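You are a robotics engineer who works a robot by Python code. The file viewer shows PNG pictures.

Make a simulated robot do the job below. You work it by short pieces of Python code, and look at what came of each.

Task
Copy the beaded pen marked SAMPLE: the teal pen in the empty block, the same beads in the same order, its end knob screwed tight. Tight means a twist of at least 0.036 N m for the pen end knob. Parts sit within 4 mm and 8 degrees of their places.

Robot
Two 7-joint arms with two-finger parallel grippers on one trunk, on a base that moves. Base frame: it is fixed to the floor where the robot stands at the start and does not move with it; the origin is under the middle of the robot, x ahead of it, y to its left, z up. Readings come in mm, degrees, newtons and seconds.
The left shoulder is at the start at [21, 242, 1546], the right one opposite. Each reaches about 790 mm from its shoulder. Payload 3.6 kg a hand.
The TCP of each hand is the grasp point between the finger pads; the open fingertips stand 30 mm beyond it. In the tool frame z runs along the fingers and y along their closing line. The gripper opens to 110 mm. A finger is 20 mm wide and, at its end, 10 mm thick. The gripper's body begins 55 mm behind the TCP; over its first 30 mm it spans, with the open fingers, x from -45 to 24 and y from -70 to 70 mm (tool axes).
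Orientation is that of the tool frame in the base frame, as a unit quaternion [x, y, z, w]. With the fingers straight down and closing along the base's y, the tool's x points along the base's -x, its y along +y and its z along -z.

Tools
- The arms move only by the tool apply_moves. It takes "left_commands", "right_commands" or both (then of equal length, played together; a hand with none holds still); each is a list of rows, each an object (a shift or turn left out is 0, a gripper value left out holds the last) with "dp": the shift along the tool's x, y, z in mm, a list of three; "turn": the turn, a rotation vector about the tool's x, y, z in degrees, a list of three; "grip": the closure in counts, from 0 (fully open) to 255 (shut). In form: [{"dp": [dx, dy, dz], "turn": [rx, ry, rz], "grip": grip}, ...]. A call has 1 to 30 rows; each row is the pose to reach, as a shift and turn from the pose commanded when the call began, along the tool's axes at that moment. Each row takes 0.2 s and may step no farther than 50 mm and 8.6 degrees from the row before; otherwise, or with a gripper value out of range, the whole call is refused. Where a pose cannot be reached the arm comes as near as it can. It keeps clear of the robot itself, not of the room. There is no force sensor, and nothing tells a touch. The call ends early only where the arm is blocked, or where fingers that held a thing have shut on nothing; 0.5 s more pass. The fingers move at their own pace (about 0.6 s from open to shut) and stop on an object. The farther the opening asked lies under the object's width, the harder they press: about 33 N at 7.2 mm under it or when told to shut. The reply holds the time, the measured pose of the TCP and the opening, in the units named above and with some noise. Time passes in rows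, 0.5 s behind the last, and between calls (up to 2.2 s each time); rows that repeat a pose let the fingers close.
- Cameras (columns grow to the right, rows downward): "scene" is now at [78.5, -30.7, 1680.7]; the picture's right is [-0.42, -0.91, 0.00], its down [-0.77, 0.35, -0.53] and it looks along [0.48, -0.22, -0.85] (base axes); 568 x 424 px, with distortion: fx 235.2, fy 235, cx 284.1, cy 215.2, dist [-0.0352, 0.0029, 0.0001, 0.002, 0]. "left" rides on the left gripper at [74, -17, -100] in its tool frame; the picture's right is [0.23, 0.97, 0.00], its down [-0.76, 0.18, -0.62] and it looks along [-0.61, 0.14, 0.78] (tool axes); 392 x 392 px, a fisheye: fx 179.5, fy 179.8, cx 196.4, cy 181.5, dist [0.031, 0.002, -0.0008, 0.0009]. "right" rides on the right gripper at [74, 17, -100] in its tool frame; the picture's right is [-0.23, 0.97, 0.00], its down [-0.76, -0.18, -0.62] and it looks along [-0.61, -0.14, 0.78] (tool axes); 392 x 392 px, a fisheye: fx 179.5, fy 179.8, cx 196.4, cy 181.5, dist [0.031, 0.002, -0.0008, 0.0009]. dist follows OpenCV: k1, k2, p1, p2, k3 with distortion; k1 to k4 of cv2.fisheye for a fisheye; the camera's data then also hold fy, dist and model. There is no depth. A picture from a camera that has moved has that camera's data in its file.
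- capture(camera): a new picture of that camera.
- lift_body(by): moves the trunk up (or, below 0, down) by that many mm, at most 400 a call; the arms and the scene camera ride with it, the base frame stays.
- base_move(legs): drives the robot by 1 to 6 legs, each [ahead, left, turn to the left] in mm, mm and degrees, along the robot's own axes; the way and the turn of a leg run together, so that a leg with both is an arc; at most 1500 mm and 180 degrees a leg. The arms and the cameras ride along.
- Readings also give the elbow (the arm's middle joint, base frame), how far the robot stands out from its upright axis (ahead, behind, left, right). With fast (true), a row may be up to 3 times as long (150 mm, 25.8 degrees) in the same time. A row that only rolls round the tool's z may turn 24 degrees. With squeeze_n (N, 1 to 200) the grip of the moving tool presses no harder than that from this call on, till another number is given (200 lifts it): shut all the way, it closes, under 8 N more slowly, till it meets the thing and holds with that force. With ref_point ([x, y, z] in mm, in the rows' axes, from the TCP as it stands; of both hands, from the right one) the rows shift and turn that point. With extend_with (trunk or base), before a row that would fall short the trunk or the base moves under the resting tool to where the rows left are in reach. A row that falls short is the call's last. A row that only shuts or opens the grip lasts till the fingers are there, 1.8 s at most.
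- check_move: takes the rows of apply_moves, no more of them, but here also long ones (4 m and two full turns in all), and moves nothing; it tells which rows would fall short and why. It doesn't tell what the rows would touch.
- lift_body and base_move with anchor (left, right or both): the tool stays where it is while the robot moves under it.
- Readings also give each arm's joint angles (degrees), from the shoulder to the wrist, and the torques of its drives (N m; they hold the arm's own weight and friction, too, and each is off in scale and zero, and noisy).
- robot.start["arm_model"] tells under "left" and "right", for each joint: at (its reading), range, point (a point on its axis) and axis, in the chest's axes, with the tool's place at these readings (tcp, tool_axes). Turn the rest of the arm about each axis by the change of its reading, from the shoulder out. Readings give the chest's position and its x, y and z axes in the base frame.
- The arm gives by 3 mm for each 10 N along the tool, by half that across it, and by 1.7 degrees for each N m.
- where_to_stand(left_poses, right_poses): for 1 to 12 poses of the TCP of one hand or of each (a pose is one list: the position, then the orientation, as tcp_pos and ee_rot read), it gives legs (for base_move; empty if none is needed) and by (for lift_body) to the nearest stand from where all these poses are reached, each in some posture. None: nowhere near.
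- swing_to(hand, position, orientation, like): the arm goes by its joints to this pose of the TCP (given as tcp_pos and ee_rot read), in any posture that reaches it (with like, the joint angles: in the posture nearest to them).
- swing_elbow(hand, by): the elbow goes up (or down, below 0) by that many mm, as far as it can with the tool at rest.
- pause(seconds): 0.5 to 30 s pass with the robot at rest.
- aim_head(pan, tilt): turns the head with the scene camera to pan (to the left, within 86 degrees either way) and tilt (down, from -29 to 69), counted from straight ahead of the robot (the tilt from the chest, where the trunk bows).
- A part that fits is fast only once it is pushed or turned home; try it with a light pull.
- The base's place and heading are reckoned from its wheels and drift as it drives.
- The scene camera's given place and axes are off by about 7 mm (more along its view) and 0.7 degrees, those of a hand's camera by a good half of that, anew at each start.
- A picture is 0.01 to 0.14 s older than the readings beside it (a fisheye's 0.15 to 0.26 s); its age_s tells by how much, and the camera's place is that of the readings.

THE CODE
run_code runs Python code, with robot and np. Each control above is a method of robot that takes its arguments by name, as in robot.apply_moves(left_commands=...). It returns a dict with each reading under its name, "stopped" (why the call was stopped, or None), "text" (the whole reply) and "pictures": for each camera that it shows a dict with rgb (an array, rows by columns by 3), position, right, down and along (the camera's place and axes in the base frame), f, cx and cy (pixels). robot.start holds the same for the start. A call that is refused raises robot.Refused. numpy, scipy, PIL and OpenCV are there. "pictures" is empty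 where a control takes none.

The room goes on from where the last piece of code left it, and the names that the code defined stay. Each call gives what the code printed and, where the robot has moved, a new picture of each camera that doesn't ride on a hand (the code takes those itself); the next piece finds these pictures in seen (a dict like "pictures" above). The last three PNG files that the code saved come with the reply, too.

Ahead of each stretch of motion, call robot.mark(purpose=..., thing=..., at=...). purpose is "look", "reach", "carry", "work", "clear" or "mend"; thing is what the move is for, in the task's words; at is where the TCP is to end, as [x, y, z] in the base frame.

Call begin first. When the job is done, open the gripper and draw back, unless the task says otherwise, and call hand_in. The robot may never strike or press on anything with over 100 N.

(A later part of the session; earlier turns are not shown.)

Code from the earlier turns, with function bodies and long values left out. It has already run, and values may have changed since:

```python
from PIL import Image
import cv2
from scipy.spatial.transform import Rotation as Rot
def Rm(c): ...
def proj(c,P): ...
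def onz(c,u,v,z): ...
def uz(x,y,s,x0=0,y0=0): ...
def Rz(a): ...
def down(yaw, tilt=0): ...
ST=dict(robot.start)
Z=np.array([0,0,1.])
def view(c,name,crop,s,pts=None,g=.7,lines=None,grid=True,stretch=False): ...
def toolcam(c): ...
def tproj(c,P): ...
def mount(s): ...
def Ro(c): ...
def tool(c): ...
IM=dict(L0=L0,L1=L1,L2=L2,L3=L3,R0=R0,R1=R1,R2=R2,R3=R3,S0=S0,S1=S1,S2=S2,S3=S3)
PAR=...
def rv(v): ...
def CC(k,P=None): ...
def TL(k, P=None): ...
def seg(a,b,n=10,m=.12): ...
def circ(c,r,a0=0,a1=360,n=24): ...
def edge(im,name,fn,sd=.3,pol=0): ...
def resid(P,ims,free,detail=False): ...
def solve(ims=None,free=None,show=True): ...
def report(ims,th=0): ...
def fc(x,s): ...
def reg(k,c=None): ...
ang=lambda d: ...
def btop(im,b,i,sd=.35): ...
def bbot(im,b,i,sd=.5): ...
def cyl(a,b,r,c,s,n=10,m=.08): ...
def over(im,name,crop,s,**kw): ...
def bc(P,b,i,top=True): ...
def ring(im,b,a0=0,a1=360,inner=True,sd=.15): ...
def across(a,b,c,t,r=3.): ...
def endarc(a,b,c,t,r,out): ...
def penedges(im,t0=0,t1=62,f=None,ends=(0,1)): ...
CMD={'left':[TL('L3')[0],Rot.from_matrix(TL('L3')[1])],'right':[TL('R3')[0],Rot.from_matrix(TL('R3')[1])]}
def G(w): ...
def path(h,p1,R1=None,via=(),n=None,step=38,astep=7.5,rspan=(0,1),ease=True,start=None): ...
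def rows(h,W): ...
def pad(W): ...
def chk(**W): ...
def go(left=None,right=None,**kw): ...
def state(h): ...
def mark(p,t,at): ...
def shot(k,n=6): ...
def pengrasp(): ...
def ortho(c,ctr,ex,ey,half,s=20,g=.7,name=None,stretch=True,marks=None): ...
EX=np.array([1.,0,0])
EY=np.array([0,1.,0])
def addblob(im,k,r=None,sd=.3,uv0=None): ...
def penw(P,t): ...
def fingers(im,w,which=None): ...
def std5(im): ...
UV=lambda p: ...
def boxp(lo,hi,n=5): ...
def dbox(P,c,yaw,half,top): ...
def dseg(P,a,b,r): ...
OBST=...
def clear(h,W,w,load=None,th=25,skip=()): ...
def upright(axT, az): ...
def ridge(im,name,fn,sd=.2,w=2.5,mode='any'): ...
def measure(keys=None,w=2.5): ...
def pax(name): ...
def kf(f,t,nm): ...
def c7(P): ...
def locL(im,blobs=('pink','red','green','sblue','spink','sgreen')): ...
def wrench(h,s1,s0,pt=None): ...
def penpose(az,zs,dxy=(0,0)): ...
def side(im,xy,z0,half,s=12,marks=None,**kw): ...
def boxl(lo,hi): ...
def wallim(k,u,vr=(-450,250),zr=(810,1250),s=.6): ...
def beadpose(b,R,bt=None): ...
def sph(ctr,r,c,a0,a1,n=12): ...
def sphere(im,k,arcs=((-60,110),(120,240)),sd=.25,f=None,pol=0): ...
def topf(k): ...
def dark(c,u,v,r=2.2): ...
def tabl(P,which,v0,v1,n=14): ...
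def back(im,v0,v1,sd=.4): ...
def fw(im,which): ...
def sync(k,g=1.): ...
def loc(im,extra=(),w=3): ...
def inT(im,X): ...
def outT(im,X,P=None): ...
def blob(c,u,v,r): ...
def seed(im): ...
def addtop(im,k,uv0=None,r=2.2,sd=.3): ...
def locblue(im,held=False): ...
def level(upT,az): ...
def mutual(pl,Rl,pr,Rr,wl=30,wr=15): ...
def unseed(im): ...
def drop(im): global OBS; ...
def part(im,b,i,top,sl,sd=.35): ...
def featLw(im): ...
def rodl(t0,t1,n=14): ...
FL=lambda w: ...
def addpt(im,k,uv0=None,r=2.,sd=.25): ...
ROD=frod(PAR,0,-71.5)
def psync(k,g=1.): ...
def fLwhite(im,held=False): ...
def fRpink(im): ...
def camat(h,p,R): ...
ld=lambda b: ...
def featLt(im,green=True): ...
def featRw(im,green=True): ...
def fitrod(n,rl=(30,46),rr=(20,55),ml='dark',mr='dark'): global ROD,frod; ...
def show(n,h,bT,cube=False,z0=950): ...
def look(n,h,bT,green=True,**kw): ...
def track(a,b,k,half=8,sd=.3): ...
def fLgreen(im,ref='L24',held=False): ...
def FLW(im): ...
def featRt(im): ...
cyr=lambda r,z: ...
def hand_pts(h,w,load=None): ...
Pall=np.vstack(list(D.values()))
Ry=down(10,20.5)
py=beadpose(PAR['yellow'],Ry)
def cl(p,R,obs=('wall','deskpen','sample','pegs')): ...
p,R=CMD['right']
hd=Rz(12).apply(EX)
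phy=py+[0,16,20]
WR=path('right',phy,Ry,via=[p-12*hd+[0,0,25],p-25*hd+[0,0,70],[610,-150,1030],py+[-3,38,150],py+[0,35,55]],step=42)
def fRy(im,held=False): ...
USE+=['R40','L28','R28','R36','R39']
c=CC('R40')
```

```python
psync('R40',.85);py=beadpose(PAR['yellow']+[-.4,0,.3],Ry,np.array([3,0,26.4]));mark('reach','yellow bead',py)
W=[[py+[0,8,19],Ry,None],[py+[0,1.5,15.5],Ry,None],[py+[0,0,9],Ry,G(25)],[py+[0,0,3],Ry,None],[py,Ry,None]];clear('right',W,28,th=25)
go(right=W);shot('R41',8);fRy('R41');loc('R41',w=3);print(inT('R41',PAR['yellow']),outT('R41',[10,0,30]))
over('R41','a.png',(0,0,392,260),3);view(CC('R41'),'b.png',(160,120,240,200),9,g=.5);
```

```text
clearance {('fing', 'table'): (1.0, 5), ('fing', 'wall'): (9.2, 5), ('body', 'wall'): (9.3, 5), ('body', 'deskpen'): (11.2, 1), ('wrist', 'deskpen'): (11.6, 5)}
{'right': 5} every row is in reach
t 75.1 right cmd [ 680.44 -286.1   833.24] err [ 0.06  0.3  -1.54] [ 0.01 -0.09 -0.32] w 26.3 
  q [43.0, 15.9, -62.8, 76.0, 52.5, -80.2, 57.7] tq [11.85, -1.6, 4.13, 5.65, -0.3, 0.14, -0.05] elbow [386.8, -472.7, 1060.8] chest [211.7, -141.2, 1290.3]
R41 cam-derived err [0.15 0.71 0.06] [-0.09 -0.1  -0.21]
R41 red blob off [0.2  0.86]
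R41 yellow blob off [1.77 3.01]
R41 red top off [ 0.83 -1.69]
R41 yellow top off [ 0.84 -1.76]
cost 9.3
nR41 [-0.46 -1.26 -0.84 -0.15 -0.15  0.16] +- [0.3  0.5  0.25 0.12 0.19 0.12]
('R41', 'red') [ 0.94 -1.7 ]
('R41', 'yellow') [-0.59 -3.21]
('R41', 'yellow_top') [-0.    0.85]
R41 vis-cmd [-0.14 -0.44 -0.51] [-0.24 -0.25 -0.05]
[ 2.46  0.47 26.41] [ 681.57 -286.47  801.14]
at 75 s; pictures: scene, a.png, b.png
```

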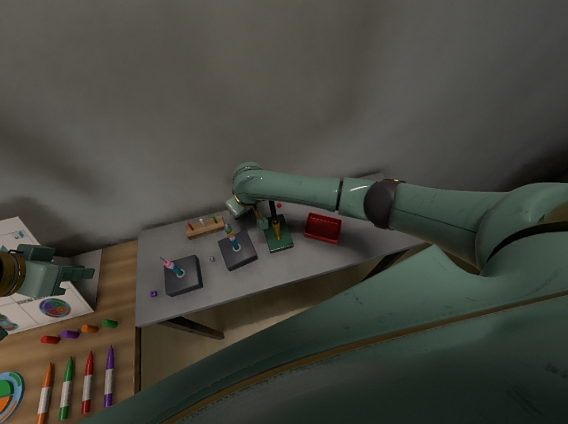

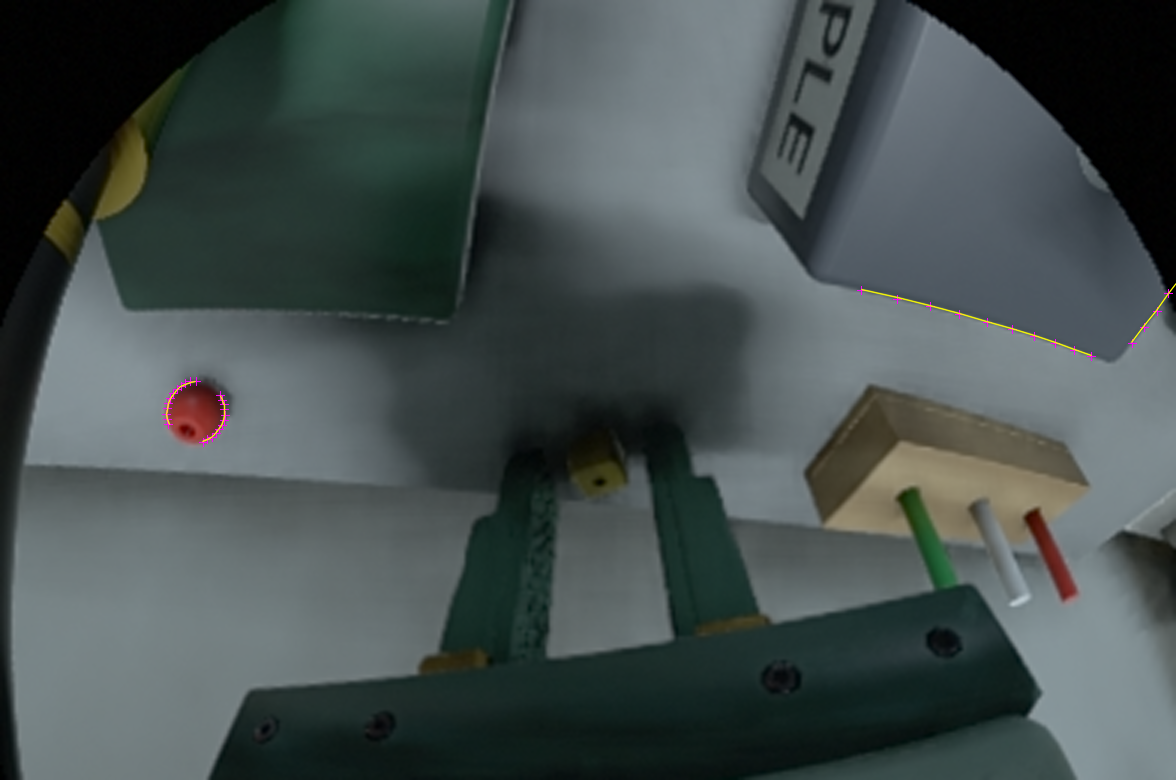

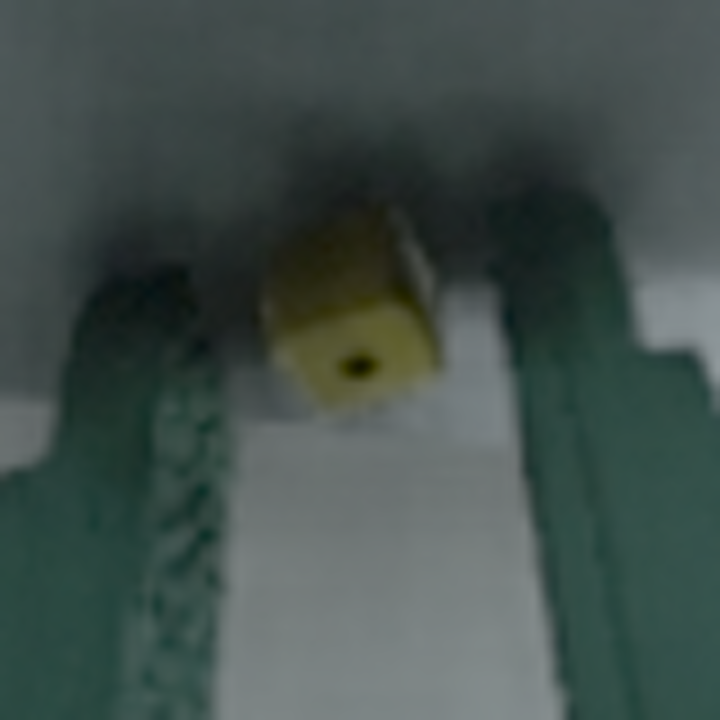

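```python
go(right=[CMD['right']+[255]],squeeze_n=15);shot('R42',10);fRy('R42',True);loc('R42',w=3);print(inT('R42',PAR['yellow']),outT('R42',[10,0,30]))
view(CC('R42'),'b.png',(160,120,240,200),11,g=.5,stretch=True);
```

```text
{'right': 1} every row is in reach
t 76.6 right cmd [ 680.44 -286.1   833.24] err [ 0.26  0.8  -1.34] [ 0.01 -0.09 -0.32] w 12.6 
  q [43.0, 15.9, -62.8, 75.9, 52.5, -80.2, 57.7] tq [10.9, -0.22, 3.87, 5.21, -0.11, 0.17, -0.14] elbow [388.5, -472.3, 1058.3] chest [211.7, -141.1, 1290.3]
R42 cam-derived err [0.34 1.19 0.34] [-0.09 -0.09 -0.22]
R42 red blob off [0.08 1.4 ]
R42 red top off [ 0.97 -1.02]
cost 8.5
nR42 [-0.45 -1.2  -1.28 -0.19 -0.03  0.19] +- [0.26 0.75 0.23 0.16 0.15 0.14]
('R42', 'red') [ 0.92 -1.66]
('R42', 'red_s0') (11, np.float64(-0.21), np.float64(0.42))
R42 vis-cmd [-0.08  0.1  -0.89] [-0.28 -0.12 -0.03]
[ 2.4  -0.05 26.  ] [ 681.55 -285.96  800.75]
at 77 s; pictures: scene, b.png
```

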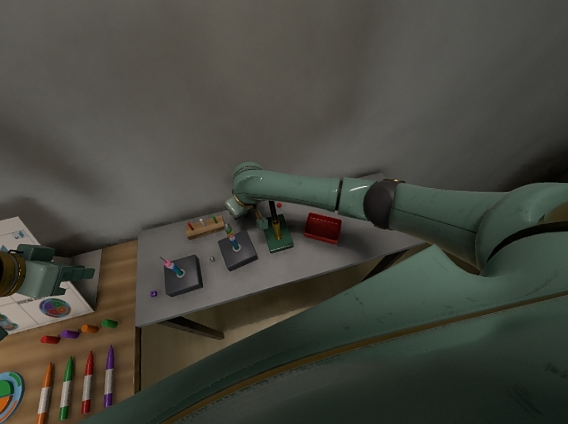

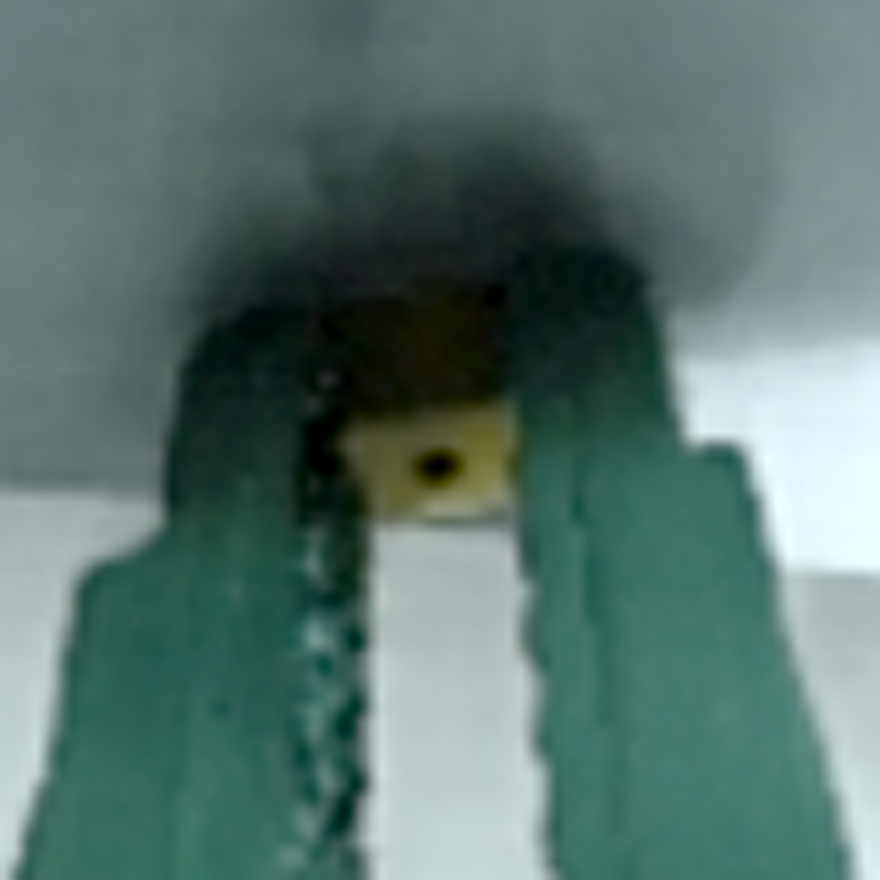

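```python
c=CC('R42');hv=dark(c,*uz(437,466,11,160,120),1.8);hw=onz(c,*hv,813.1);bTR=inT('R42',hw-[0,0,6.4]);upR=Rot.from_matrix((TL('R42')[1]+tool(IM['R42'])[1])/2).inv().apply(Z);print(hw,bTR)
c=CC('R39');L=[]
for xy,z,yw in ((PAR['shole'][:2],898.6,-7.7),(PAR['shole'][:2],925,-7.7),(PAR['hole'][:2],898.6,-45)):
    L+=[proj(c,np.r_[xy,z]+Rz(yw).apply(l)) for l in boxl([-6.4]*3,[6.4]*3)]
Image.fromarray(np.hstack([view(c,None,(5,120,65,210),11,lines=L),view(c,None,(170,100,230,190),11,lines=L)])).save('a.png')
RtR=level(upR,45);ptR=beadpose(ROD+[0,0,14],RtR,bTR);p,R=CMD['right']
WR=path('right',ptR,RtR,via=[p+[0,3,12],p+[0,35,40],p+[-3,38,150],[615,-160,1030],ptR+[0,-5,35]],step=42,rspan=(.42,.97));clear('right',WR,13,ld(bTR),th=30);chk(right=WR)
print([round(mutual(*CMD['left'],b[0],b[1],15,13)) for b in WR],mutual(*CMD['left'],ptR-[0,0,40],RtR,15,30))
```

```text
[ 688.28 -284.62  813.1 ] [ 1.49  0.12 26.83]
clearance {('fing', 'table'): (9.1, 0.5), ('fing', 'wall'): (13.8, 0.5), ('body', 'wall'): (10.6, 0.5), ('body', 'deskpen'): (12.1, 1.5), ('wrist', 'deskpen'): (17.0, 0.5), ('load', 'table'): (6.6, 0.5), ('load', 'wall'): (24.2, 0.5), ('body', 'sample'): (27.2, 2), ('cam', 'sample'): (23.5, 3), ('fing', 'mypen'): (10.9, 12), ('load', 'mypen'): (6.1, 12)}
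{'right': 12} every row is in reach
[288, 270, 261, 253, 240, 214, 180, 147, 117, 91, 75, 71] 81.40136136160187
at 77 s; pictures: scene, a.png
```

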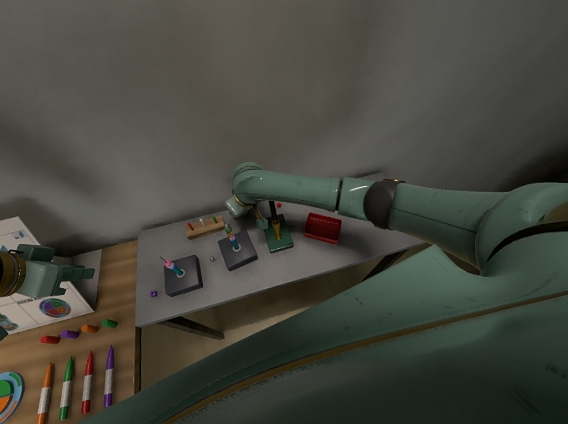

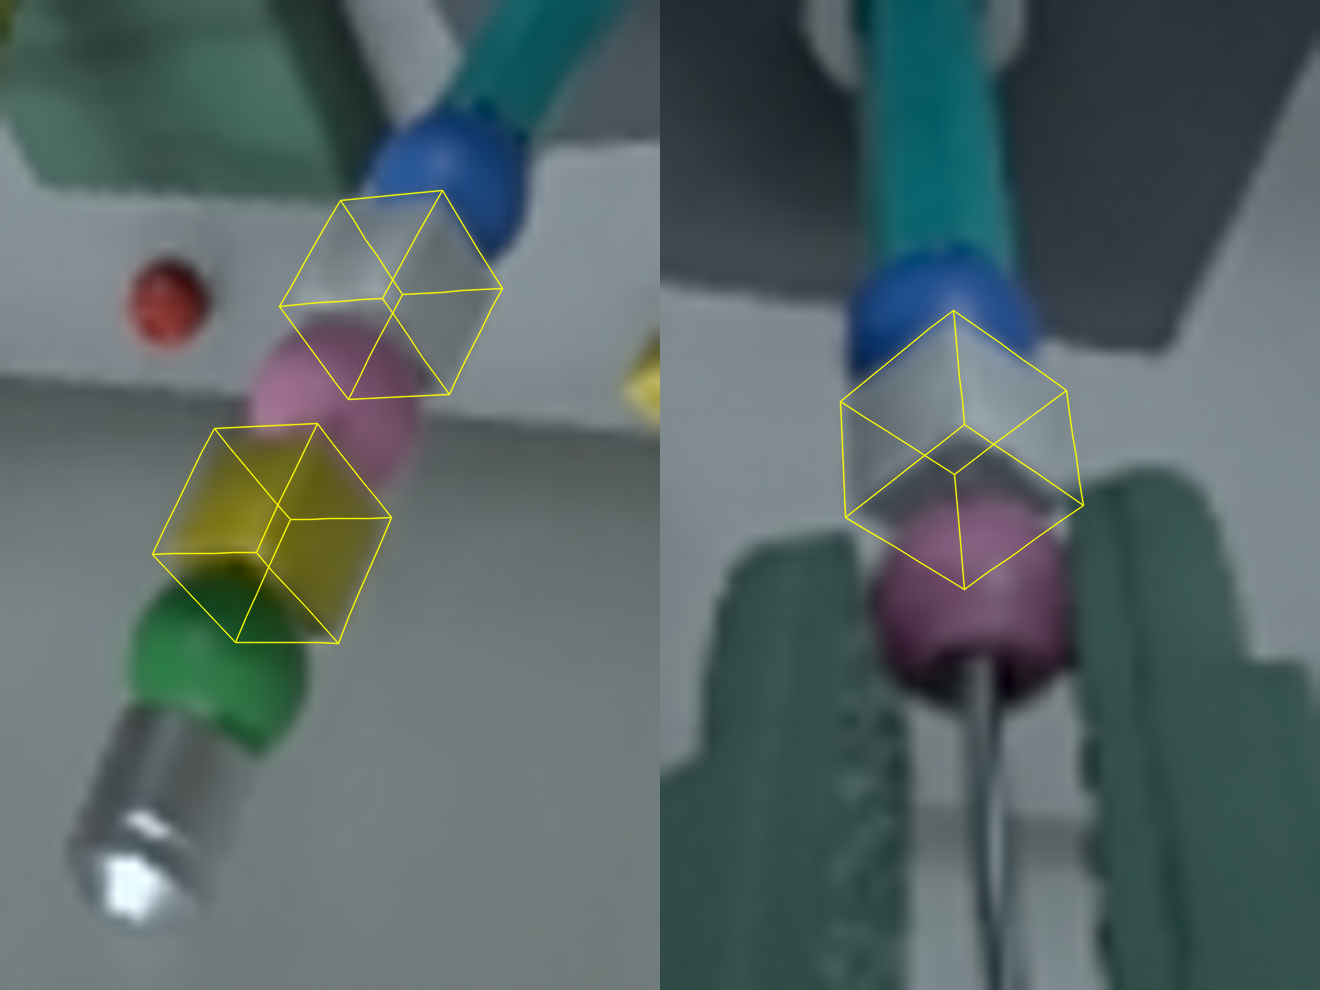

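```python
YEL=False;mark('carry','yellow bead',beadpose(np.r_[ROD[:2],925],RtR,bTR))
go(right=WR);shot('L43',10);shot('R43',10)
for im,n in (('L43','b.png'),('R43','c.png')):
    c=CC(im);view(c,n,(0,0,392,260),4,pts=proj(c,[PAR['hole'],ROD,outT('R43',bTR)]))
```

```text
{'right': 12} every row is in reach
t 79.6 right cmd [589.71 -58.21 990.64] err [2.29 0.21 0.46] [-0.15 -0.11 -0.05] w 12.3 
  q [52.8, -5.0, -69.6, 91.3, 72.9, -111.2, 62.1] tq [10.61, -5.2, 4.76, 5.43, -0.14, 0.12, -0.04] elbow [440.7, -364.9, 1093.6] chest [211.6, -141.2, 1290.4]
L43 cam-derived err [ 2.32  1.51 -0.04] [ 0.03 -0.2   0.03]
R43 cam-derived err [3.23 0.94 1.79] [-0.22 -0.17 -0.1 ]
at 80 s; pictures: scene, b.png, c.png
```

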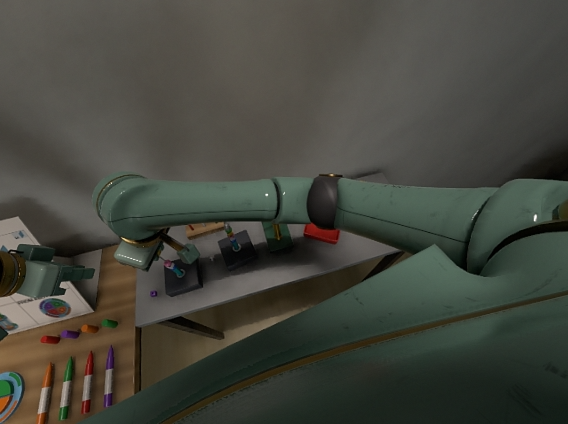

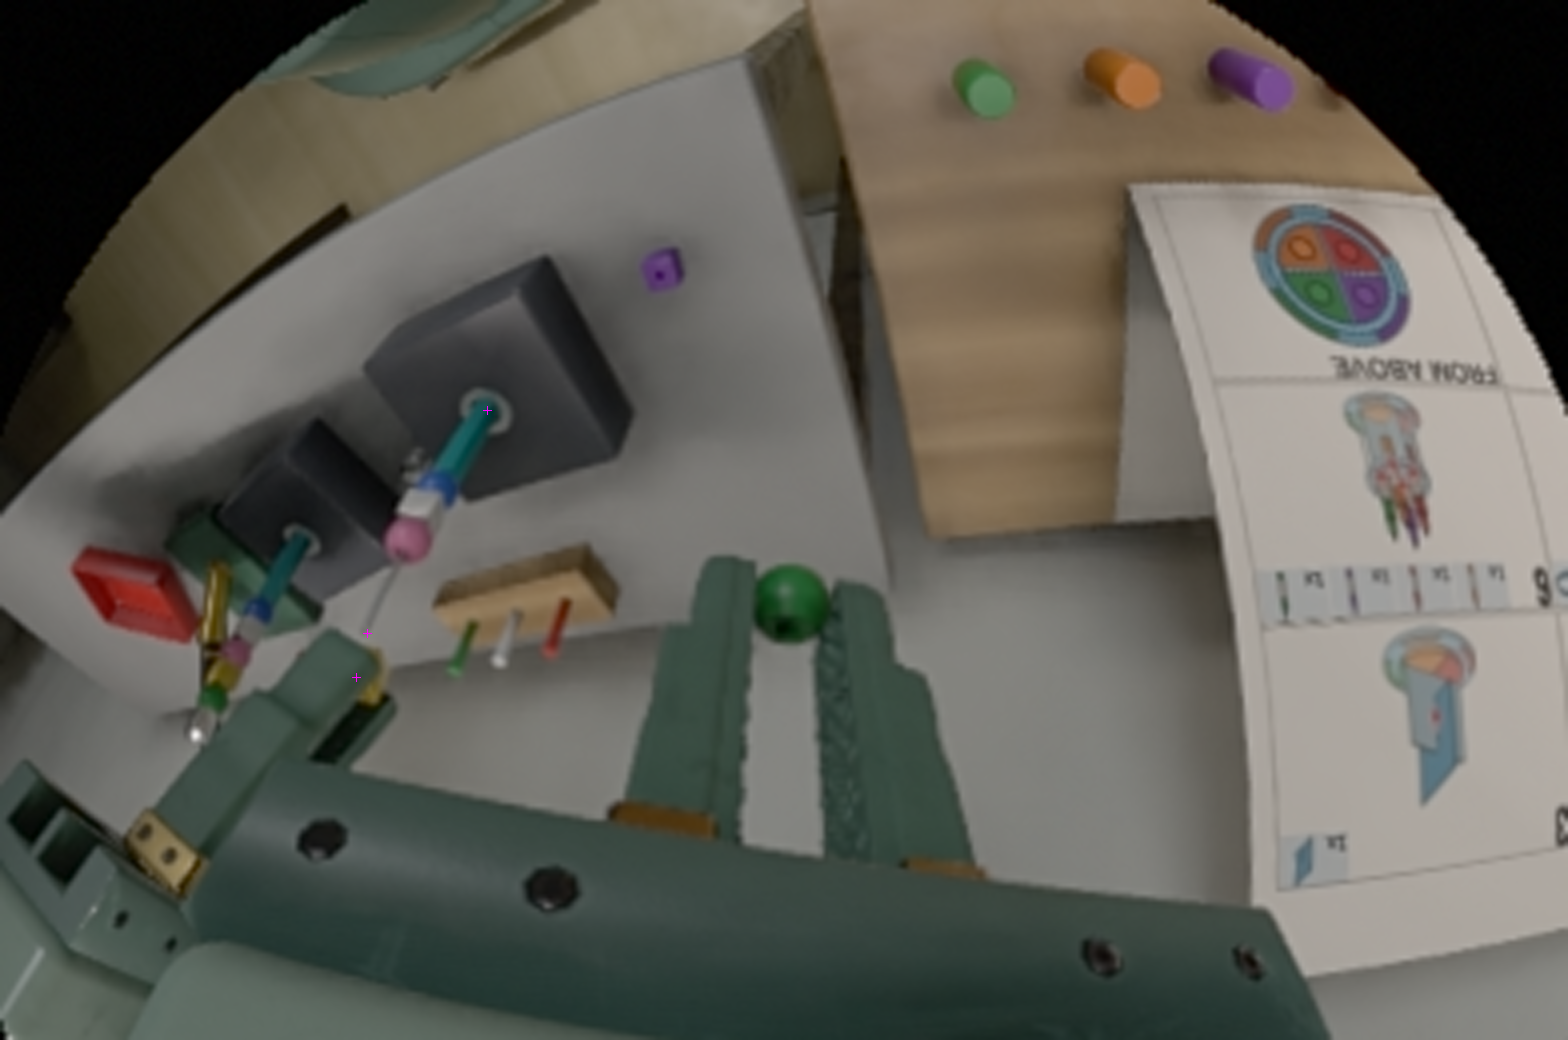

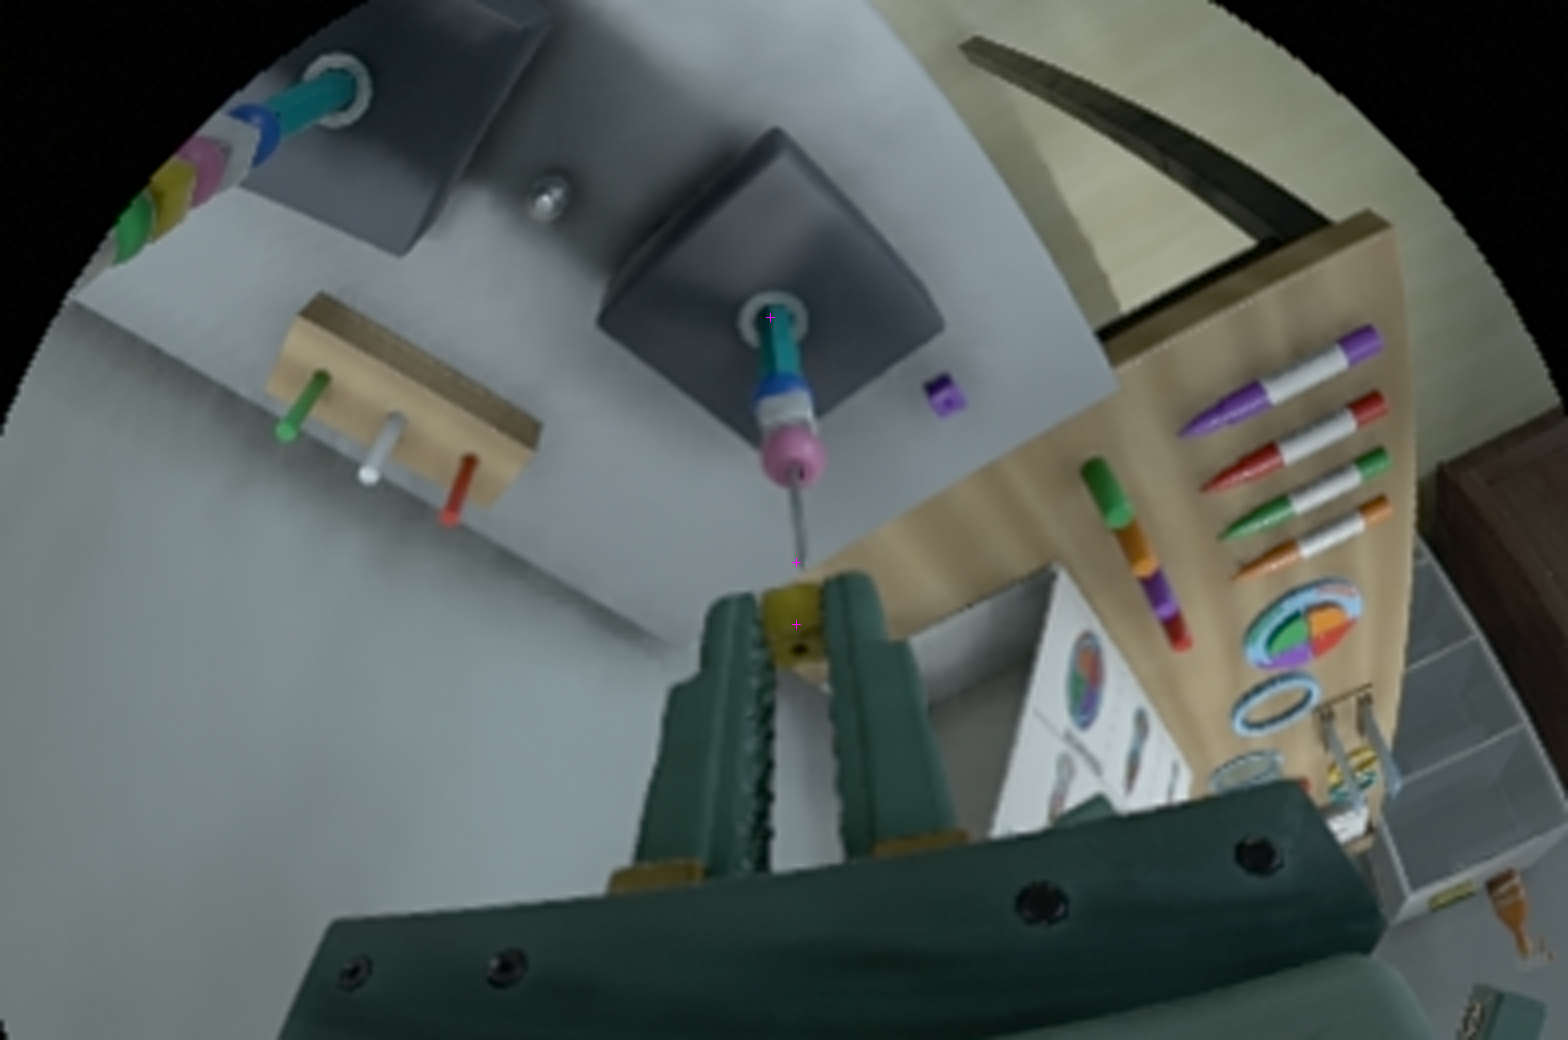

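```python
featRt12=featRt
def featRt(im):
    addblob(im,'purple',sd=.8);solve([im],['n'+im],show=False)
    ring(im,0,110,320,inner=False);ring(im,1,20,240);part(im,0,2,1,slice(0,11));part(im,0,3,1,slice(3,16));part(im,1,3,1,slice(0,9))
def cubeover(n,h,bT,az,z0=950):
    I=np.array(Image.open('a.png'));B=outT(f'{h}{n}',bT)
    for j,im in enumerate((f'{"L" if h=="R" else "R"}{n}',f'{h}{n}')):
        c=CC(im);d=ROD-c['position'];d[2]=0;d/=np.linalg.norm(d);ex=np.cross(d,Z)
        for l in boxl([-6.3]*3,[6.3]*3):
            v=B+Rz(az).apply(l)-c['position'];q=c['position']+v*((ROD-c['position'])@d)/(v@d)[:,None]
            cv2.polylines(I,[np.c_[((q-ROD)@ex+18)*20+720*j,(25-q[:,2]+z0)*20].astype(np.int32)],False,(255,255,255),1,cv2.LINE_AA)
    Image.fromarray(I).save('a.png')
FLW('L43');featRt('R43');loc('L43',w=2.5);loc('R43',w=2.5);fitrod(43,(53,66),(52,67))
B=show(43,'R',bTR);cubeover(43,'R',bTR,45)
```

```text
L43 purple blob off [-1.08  0.95]
L43 pr track [ 0.43 -0.9 ] 0.944
L43 pw track [ 0.13 -0.9 ] 0.941
L43 hc track [ 0.77 -1.33] 0.944
R43 purple blob off [0.41 1.64]
cost 5.8
nL43 [-0.13  2.17  0.32  0.01 -0.07 -0.  ] +- [0.68 0.78 0.91 0.12 0.13 0.12]
('L43', 'purple') [ 0.38 -0.67]
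('L43', 'hc') [-0.53  0.64]
L43 vis-cmd [2.27 3.68 0.37] [ 0.03 -0.27  0.03]
cost 4.7
nR43 [-0.17 -1.52 -2.22 -0.05  0.05  0.16] +- [0.53 0.65 0.36 0.13 0.13 0.08]
('R43', 'purple') [ 0.31 -0.61]
R43 vis-cmd [ 2.82 -0.4  -0.56] [-0.27 -0.12  0.07]
[ 0.09  0.15  0.18  0.18  0.16  0.13  0.12  0.09  0.06  0.03 -0.   -0.03] [-0.18 -0.19 -0.16 -0.11 -0.08 -0.21 -0.35 -0.4  -0.42 -0.41 -0.4  -0.37]
cost 7.8
rod43 [594.48 -52.05 879.5    0.17  -0.82] +- [0.37 0.38 0.1  0.65 0.67]
ROD [594.61 -52.63 951.  ]
bead [598.25 -53.03 964.42] minus rod top [ 3.64 -0.4  13.42]
at 80 s; pictures: a.png
```

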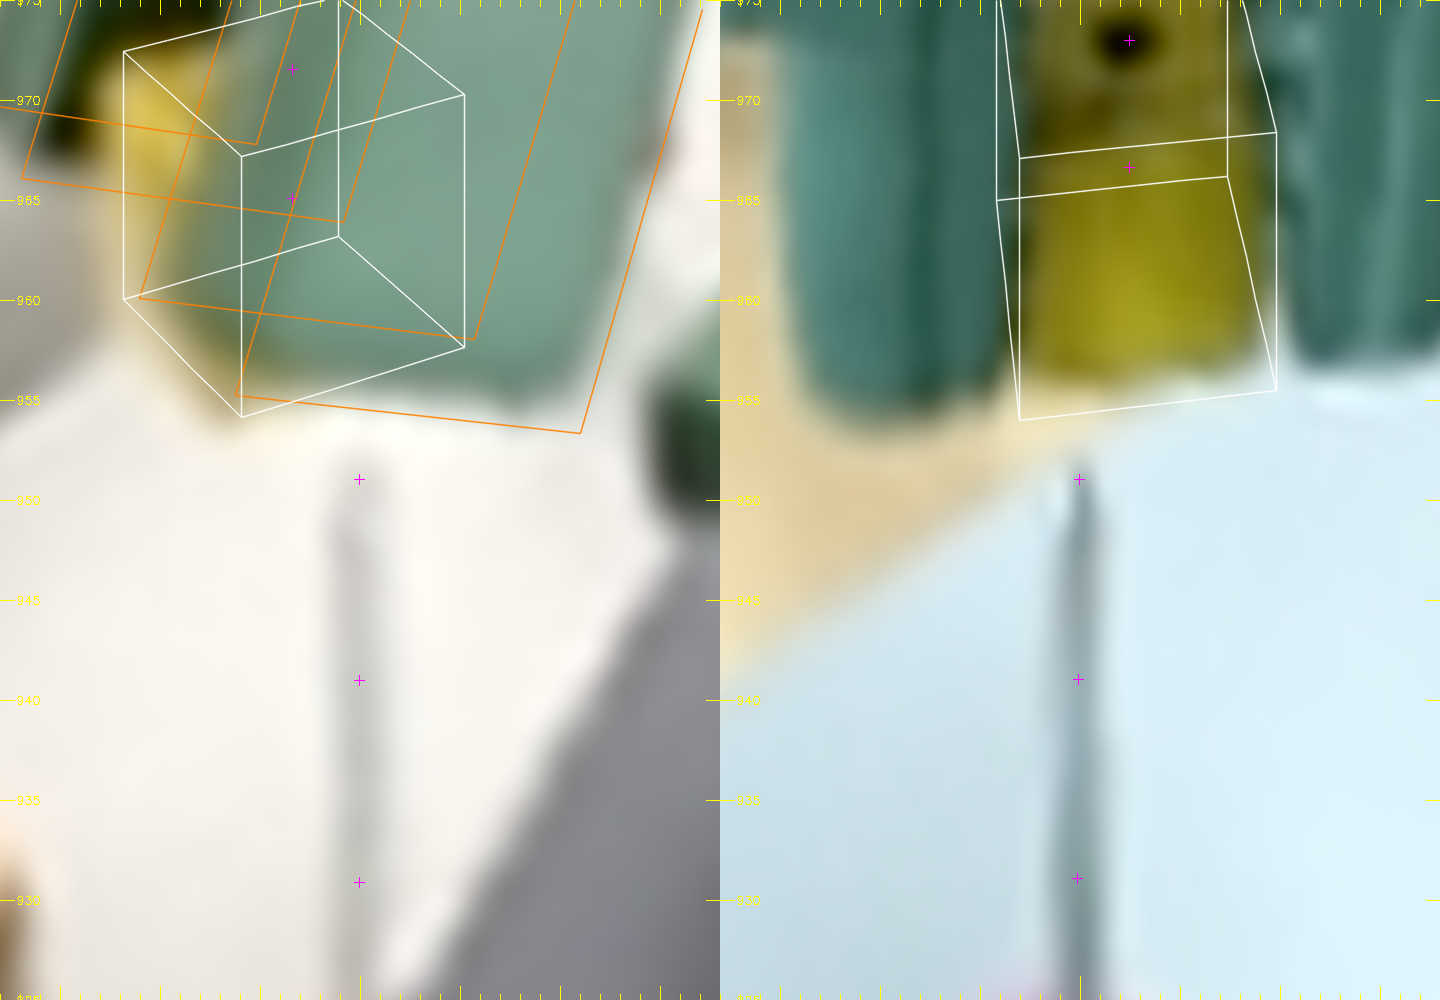

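```python
bTR=inT('R43',B+[.3,.3,-.2]);d=np.array([-3.8,0,-4.8]);p,R=CMD['right'];go(right=[[p+d*[.8,.8,.4],R,None],[p+d,R,None]]);B=look(44,'R',bTR);cubeover(44,'R',bTR,45)
```

```text
{'right': 2} every row is in reach
t 80.3 right cmd [585.91 -58.21 985.84] err [ 2.69  1.51 -0.24] [-0.2  -0.23 -0.22] w 12.3 
  q [52.1, -4.9, -70.2, 91.6, 71.9, -110.7, 62.3] tq [10.6, -5.22, 4.56, 5.48, -0.2, 0.21, -0.09] elbow [438.9, -362.4, 1089.5] chest [211.7, -141.1, 1290.3]
L44 cam-derived err [ 2.31  1.62 -0.15] [ 0.03 -0.19  0.03]
R44 cam-derived err [ 1.99  3.35 -0.1 ] [-0.34 -0.13 -0.2 ]
L44 purple blob off [-0.87  0.93]
L44 pr track [ 0.33 -0.77] 0.934
L44 pw track [ 0.33 -0.77] 0.942
L44 hc track [ 0.67 -1.33] 0.945
R44 purple blob off [0.4  0.23]
cost 5.7
nL44 [-0.19  2.03  0.18  0.01 -0.07 -0.01] +- [0.68 0.76 0.89 0.12 0.13 0.12]
('L44', 'purple') [ 0.28 -0.61]
('L44', 'hc') [-0.48  0.72]
L44 vis-cmd [2.2  3.64 0.12] [ 0.03 -0.26  0.02]
cost 5.6
nR44 [ 1.11 -2.53  1.25 -0.02 -0.1   0.14] +- [0.55 0.66 0.37 0.13 0.14 0.08]
('R44', 'purple') [ 0.45 -0.44]
R44 vis-cmd [3.06 1.   1.27] [-0.36 -0.23 -0.06]
bead [595.04 -51.38 961.26] minus rod top [ 0.44  1.25 10.25]
at 80 s; pictures: scene, a.png
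```

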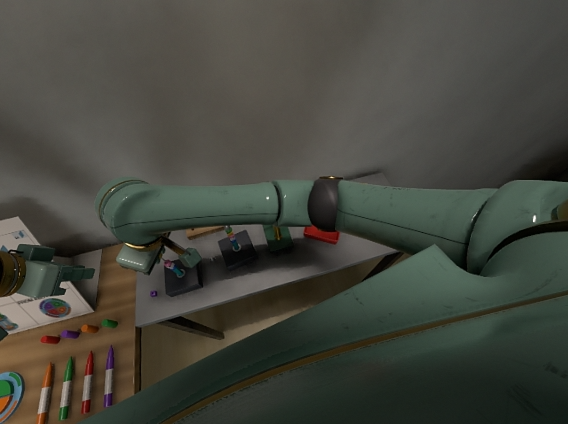

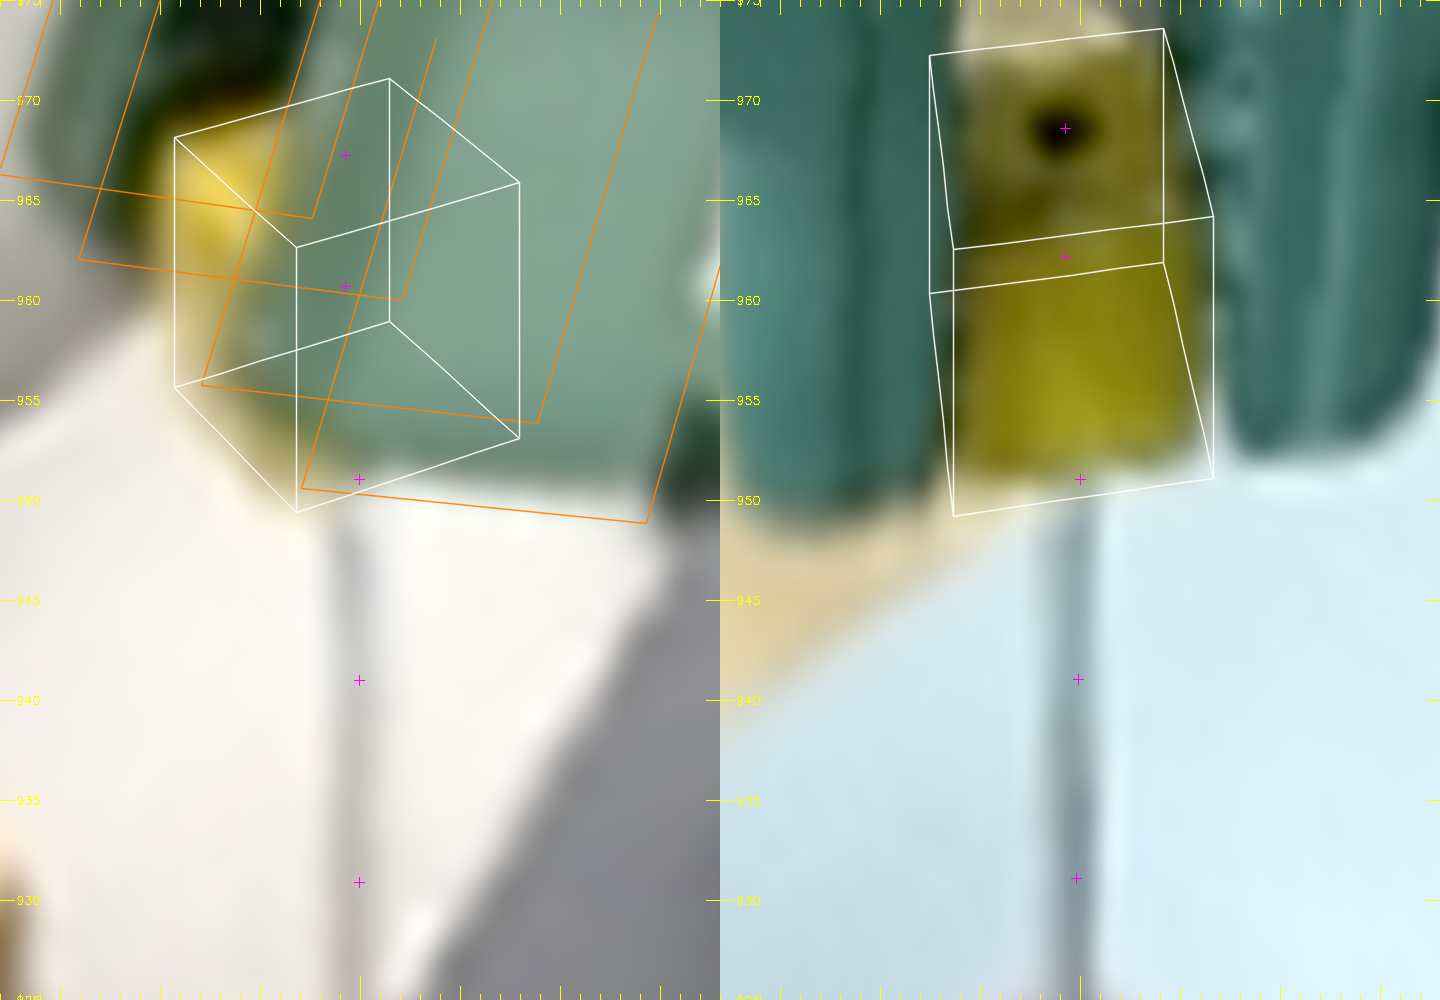

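```python
import inspect
p=CMD['right'][0]+[-.35,-.9,-2]
mark('carry','yellow bead',p+[0,0,-33.5])
go(right=path('right',p,n=2))
S45=dict(ST)
B=look(45,'R',bTR);cubeover(45,'R',bTR,45)
```

```text
{'right': 2} every row is in reach
t 80.9 right cmd [585.56 -59.11 983.84] err [ 2.44  0.21 -0.04] [-0.31 -0.03 -0.11] w 12.3 
  q [51.9, -4.6, -70.3, 91.7, 71.7, -110.5, 62.1] tq [10.46, -5.31, 4.44, 5.23, -0.24, 0.23, -0.12] elbow [437.1, -364.4, 1088.9] chest [211.7, -141.1, 1290.4]
L45 cam-derived err [ 2.31  1.61 -0.15] [ 0.03 -0.2   0.03]
R45 cam-derived err [2.73 2.03 0.24] [-0.24 -0.09 -0.15]
L45 purple blob off [-0.91  0.9 ]
L45 pr track [ 0.33 -0.9 ] 0.936
L45 pw track [ 0.23 -0.77] 0.94
L45 hc track [ 0.77 -1.23] 0.945
R45 purple blob off [-0.26  0.3 ]
cost 5.3
nL45 [-0.09  2.07  0.3  -0.   -0.07 -0.01] +- [0.68 0.76 0.9  0.12 0.13 0.12]
('L45', 'purple') [ 0.28 -0.63]
('L45', 'hc') [-0.58  0.57]
L45 vis-cmd [2.29 3.67 0.25] [ 0.02 -0.26  0.02]
cost 4.7
nR45 [ 0.05 -1.59 -0.1  -0.03 -0.01  0.17] +- [0.51 0.59 0.35 0.12 0.13 0.08]
R45 vis-cmd [2.61 0.66 0.11] [-0.27 -0.1   0.02]
bead [594.17 -52.58 958.09] minus rod top [-0.43  0.06  7.09]
at 81 s; pictures: scene, a.png
```

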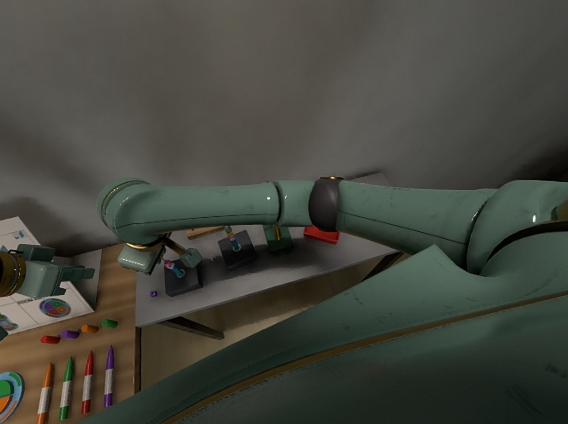

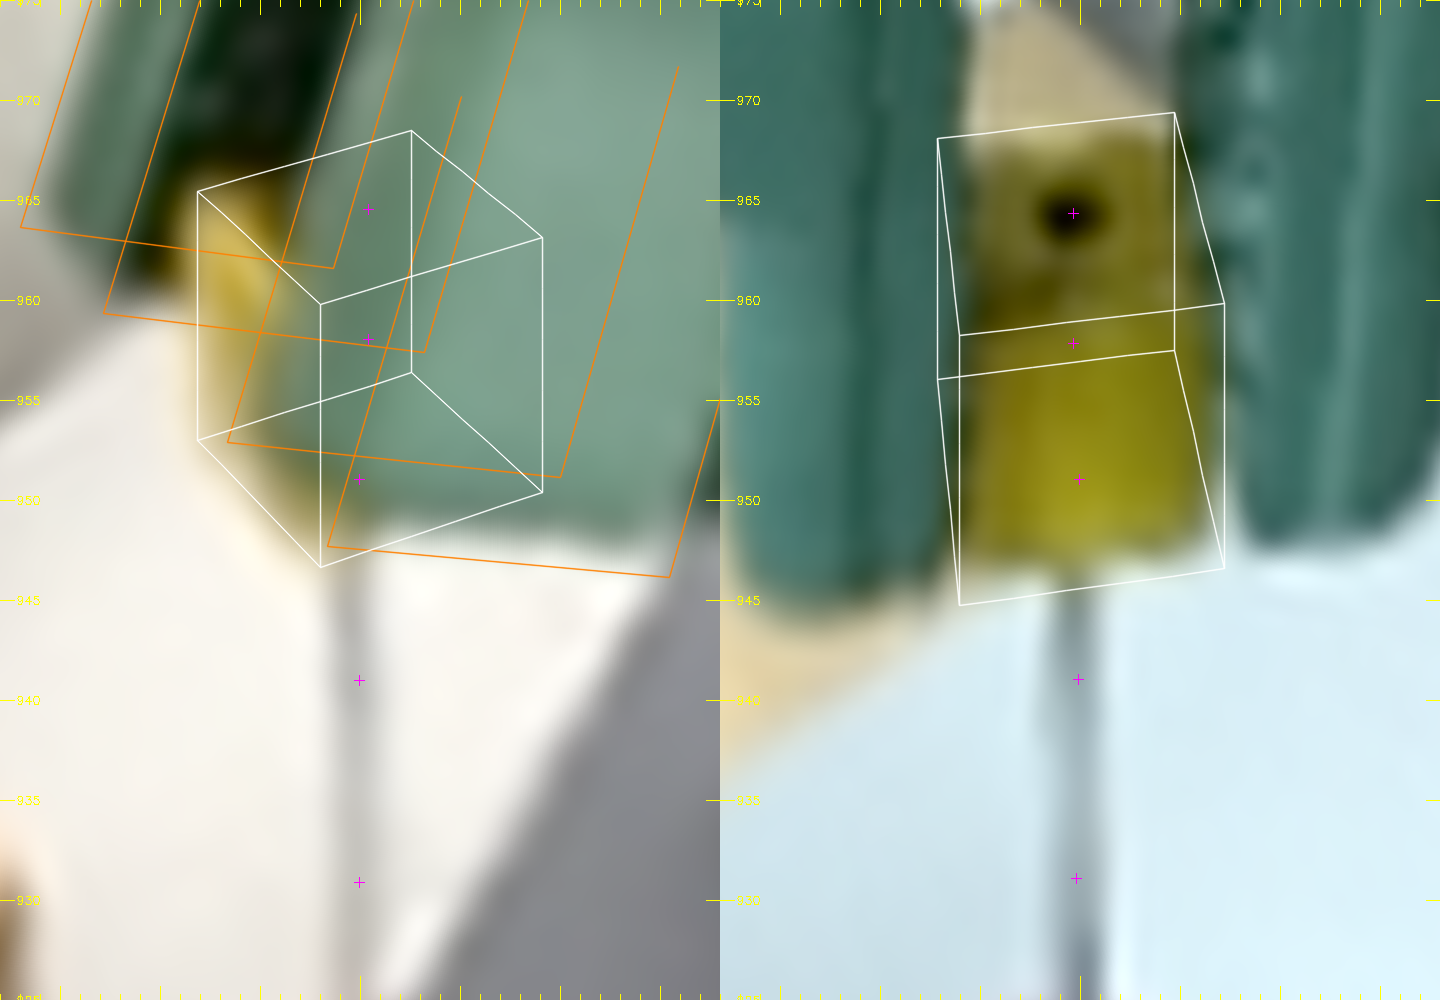

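```python
p=CMD['right'][0]+[.2,0,-8]
go(right=path('right',p,n=4))
print(wrench('right',ST,S45,bTR)[0])
B=look(46,'R',bTR);cubeover(46,'R',bTR,45)
```

```text
{'right': 4} every row is in reach
t 82.1 right cmd [585.76 -59.11 975.84] err [ 0.64 -0.39 -0.54] [-0.14 -0.08 -0.2 ] w 12.3 
  q [51.2, -4.4, -70.8, 91.3, 70.4, -109.1, 61.3] tq [10.4, -5.26, 4.51, 5.26, -0.24, 0.24, -0.1] elbow [434.9, -364.0, 1084.0] chest [211.7, -141.1, 1290.4]
[-0.03 -0.06  0.05]
L46 cam-derived err [ 2.32  1.62 -0.15] [ 0.03 -0.2   0.04]
R46 cam-derived err [0.54 2.01 0.75] [-0.31 -0.21 -0.12]
L46 purple blob off [-0.89  0.9 ]
L46 pr track [ 0.43 -0.8 ] 0.933
L46 pw track [ 0.33 -0.77] 0.941
L46 hc track [ 0.77 -1.33] 0.944
R46 purple blob off [0.15 0.66]
cost 5.8
nL46 [-0.1   2.03  0.3  -0.   -0.07 -0.01] +- [0.68 0.76 0.9  0.12 0.13 0.12]
('L46', 'purple') [ 0.31 -0.65]
('L46', 'hc') [-0.56  0.67]
L46 vis-cmd [2.28 3.63 0.24] [ 0.03 -0.26  0.02]
cost 3.4
nR46 [ 0.68 -1.98 -0.93  0.03  0.02  0.06] +- [0.5  0.58 0.34 0.12 0.13 0.08]
('R46', 'purple') [ 0.43 -0.53]
R46 vis-cmd [ 1.12  0.15 -0.18] [-0.28 -0.18 -0.05]
bead [592.94 -53.1  949.8 ] minus rod top [-1.67 -0.46 -1.2 ]
at 82 s; pictures: scene, a.png
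```

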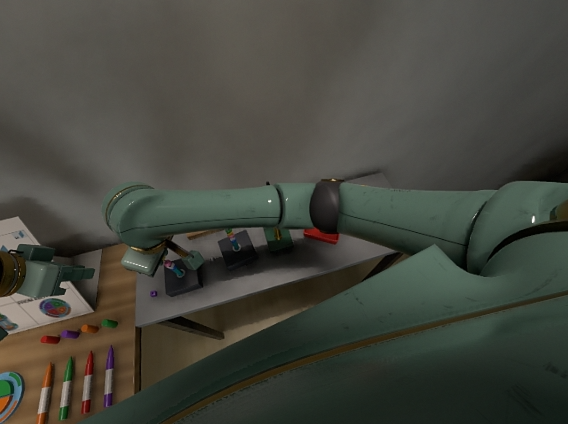

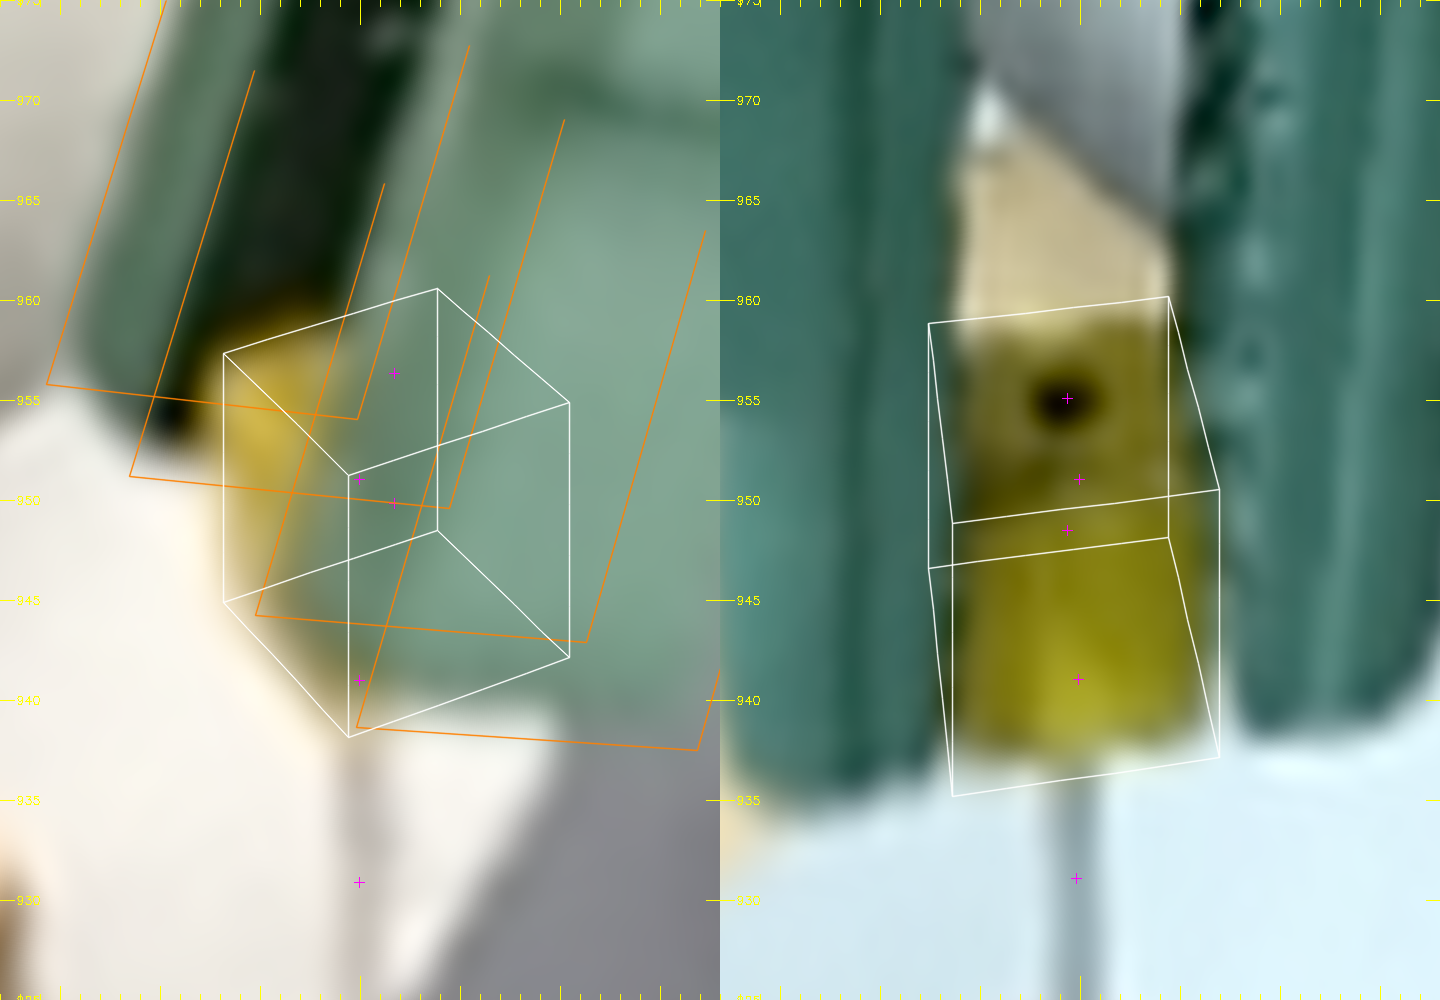

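```python
p=CMD['right'][0]+[.7,.6,-23.8]
go(right=path('right',p,n=6))
print(wrench('right',ST,S45,bTR)[0])
shot('L47',8);shot('R47',8)
A=[side(im,ROD[:2],920,(25,45),s=11) for im in ('L47','R47')]
Image.fromarray(np.hstack(A)).save('a.png')
print(outT('R47',bTR))
```

```text
{'right': 6} every row is in reach
t 83.7 right cmd [586.46 -58.51 952.04] err [ 1.54  1.21 -0.64] [-0.14 -0.08 -0.2 ] w 12.3 
  q [49.4, -4.4, -72.1, 88.5, 66.4, -104.3, 58.1] tq [9.4, -5.37, 3.84, 5.05, -0.13, 0.08, -0.04] elbow [428.2, -366.2, 1078.0] chest [211.4, -141.1, 1290.4]
[0.77 0.63 1.13]
L47 cam-derived err [ 2.14  1.61 -0.02] [ 0.03 -0.21  0.03]
R47 cam-derived err [1.41 3.68 1.82] [-0.24 -0.34 -0.32]
[593.9  -50.09 926.7 ]
at 84 s; pictures: scene, a.png
```

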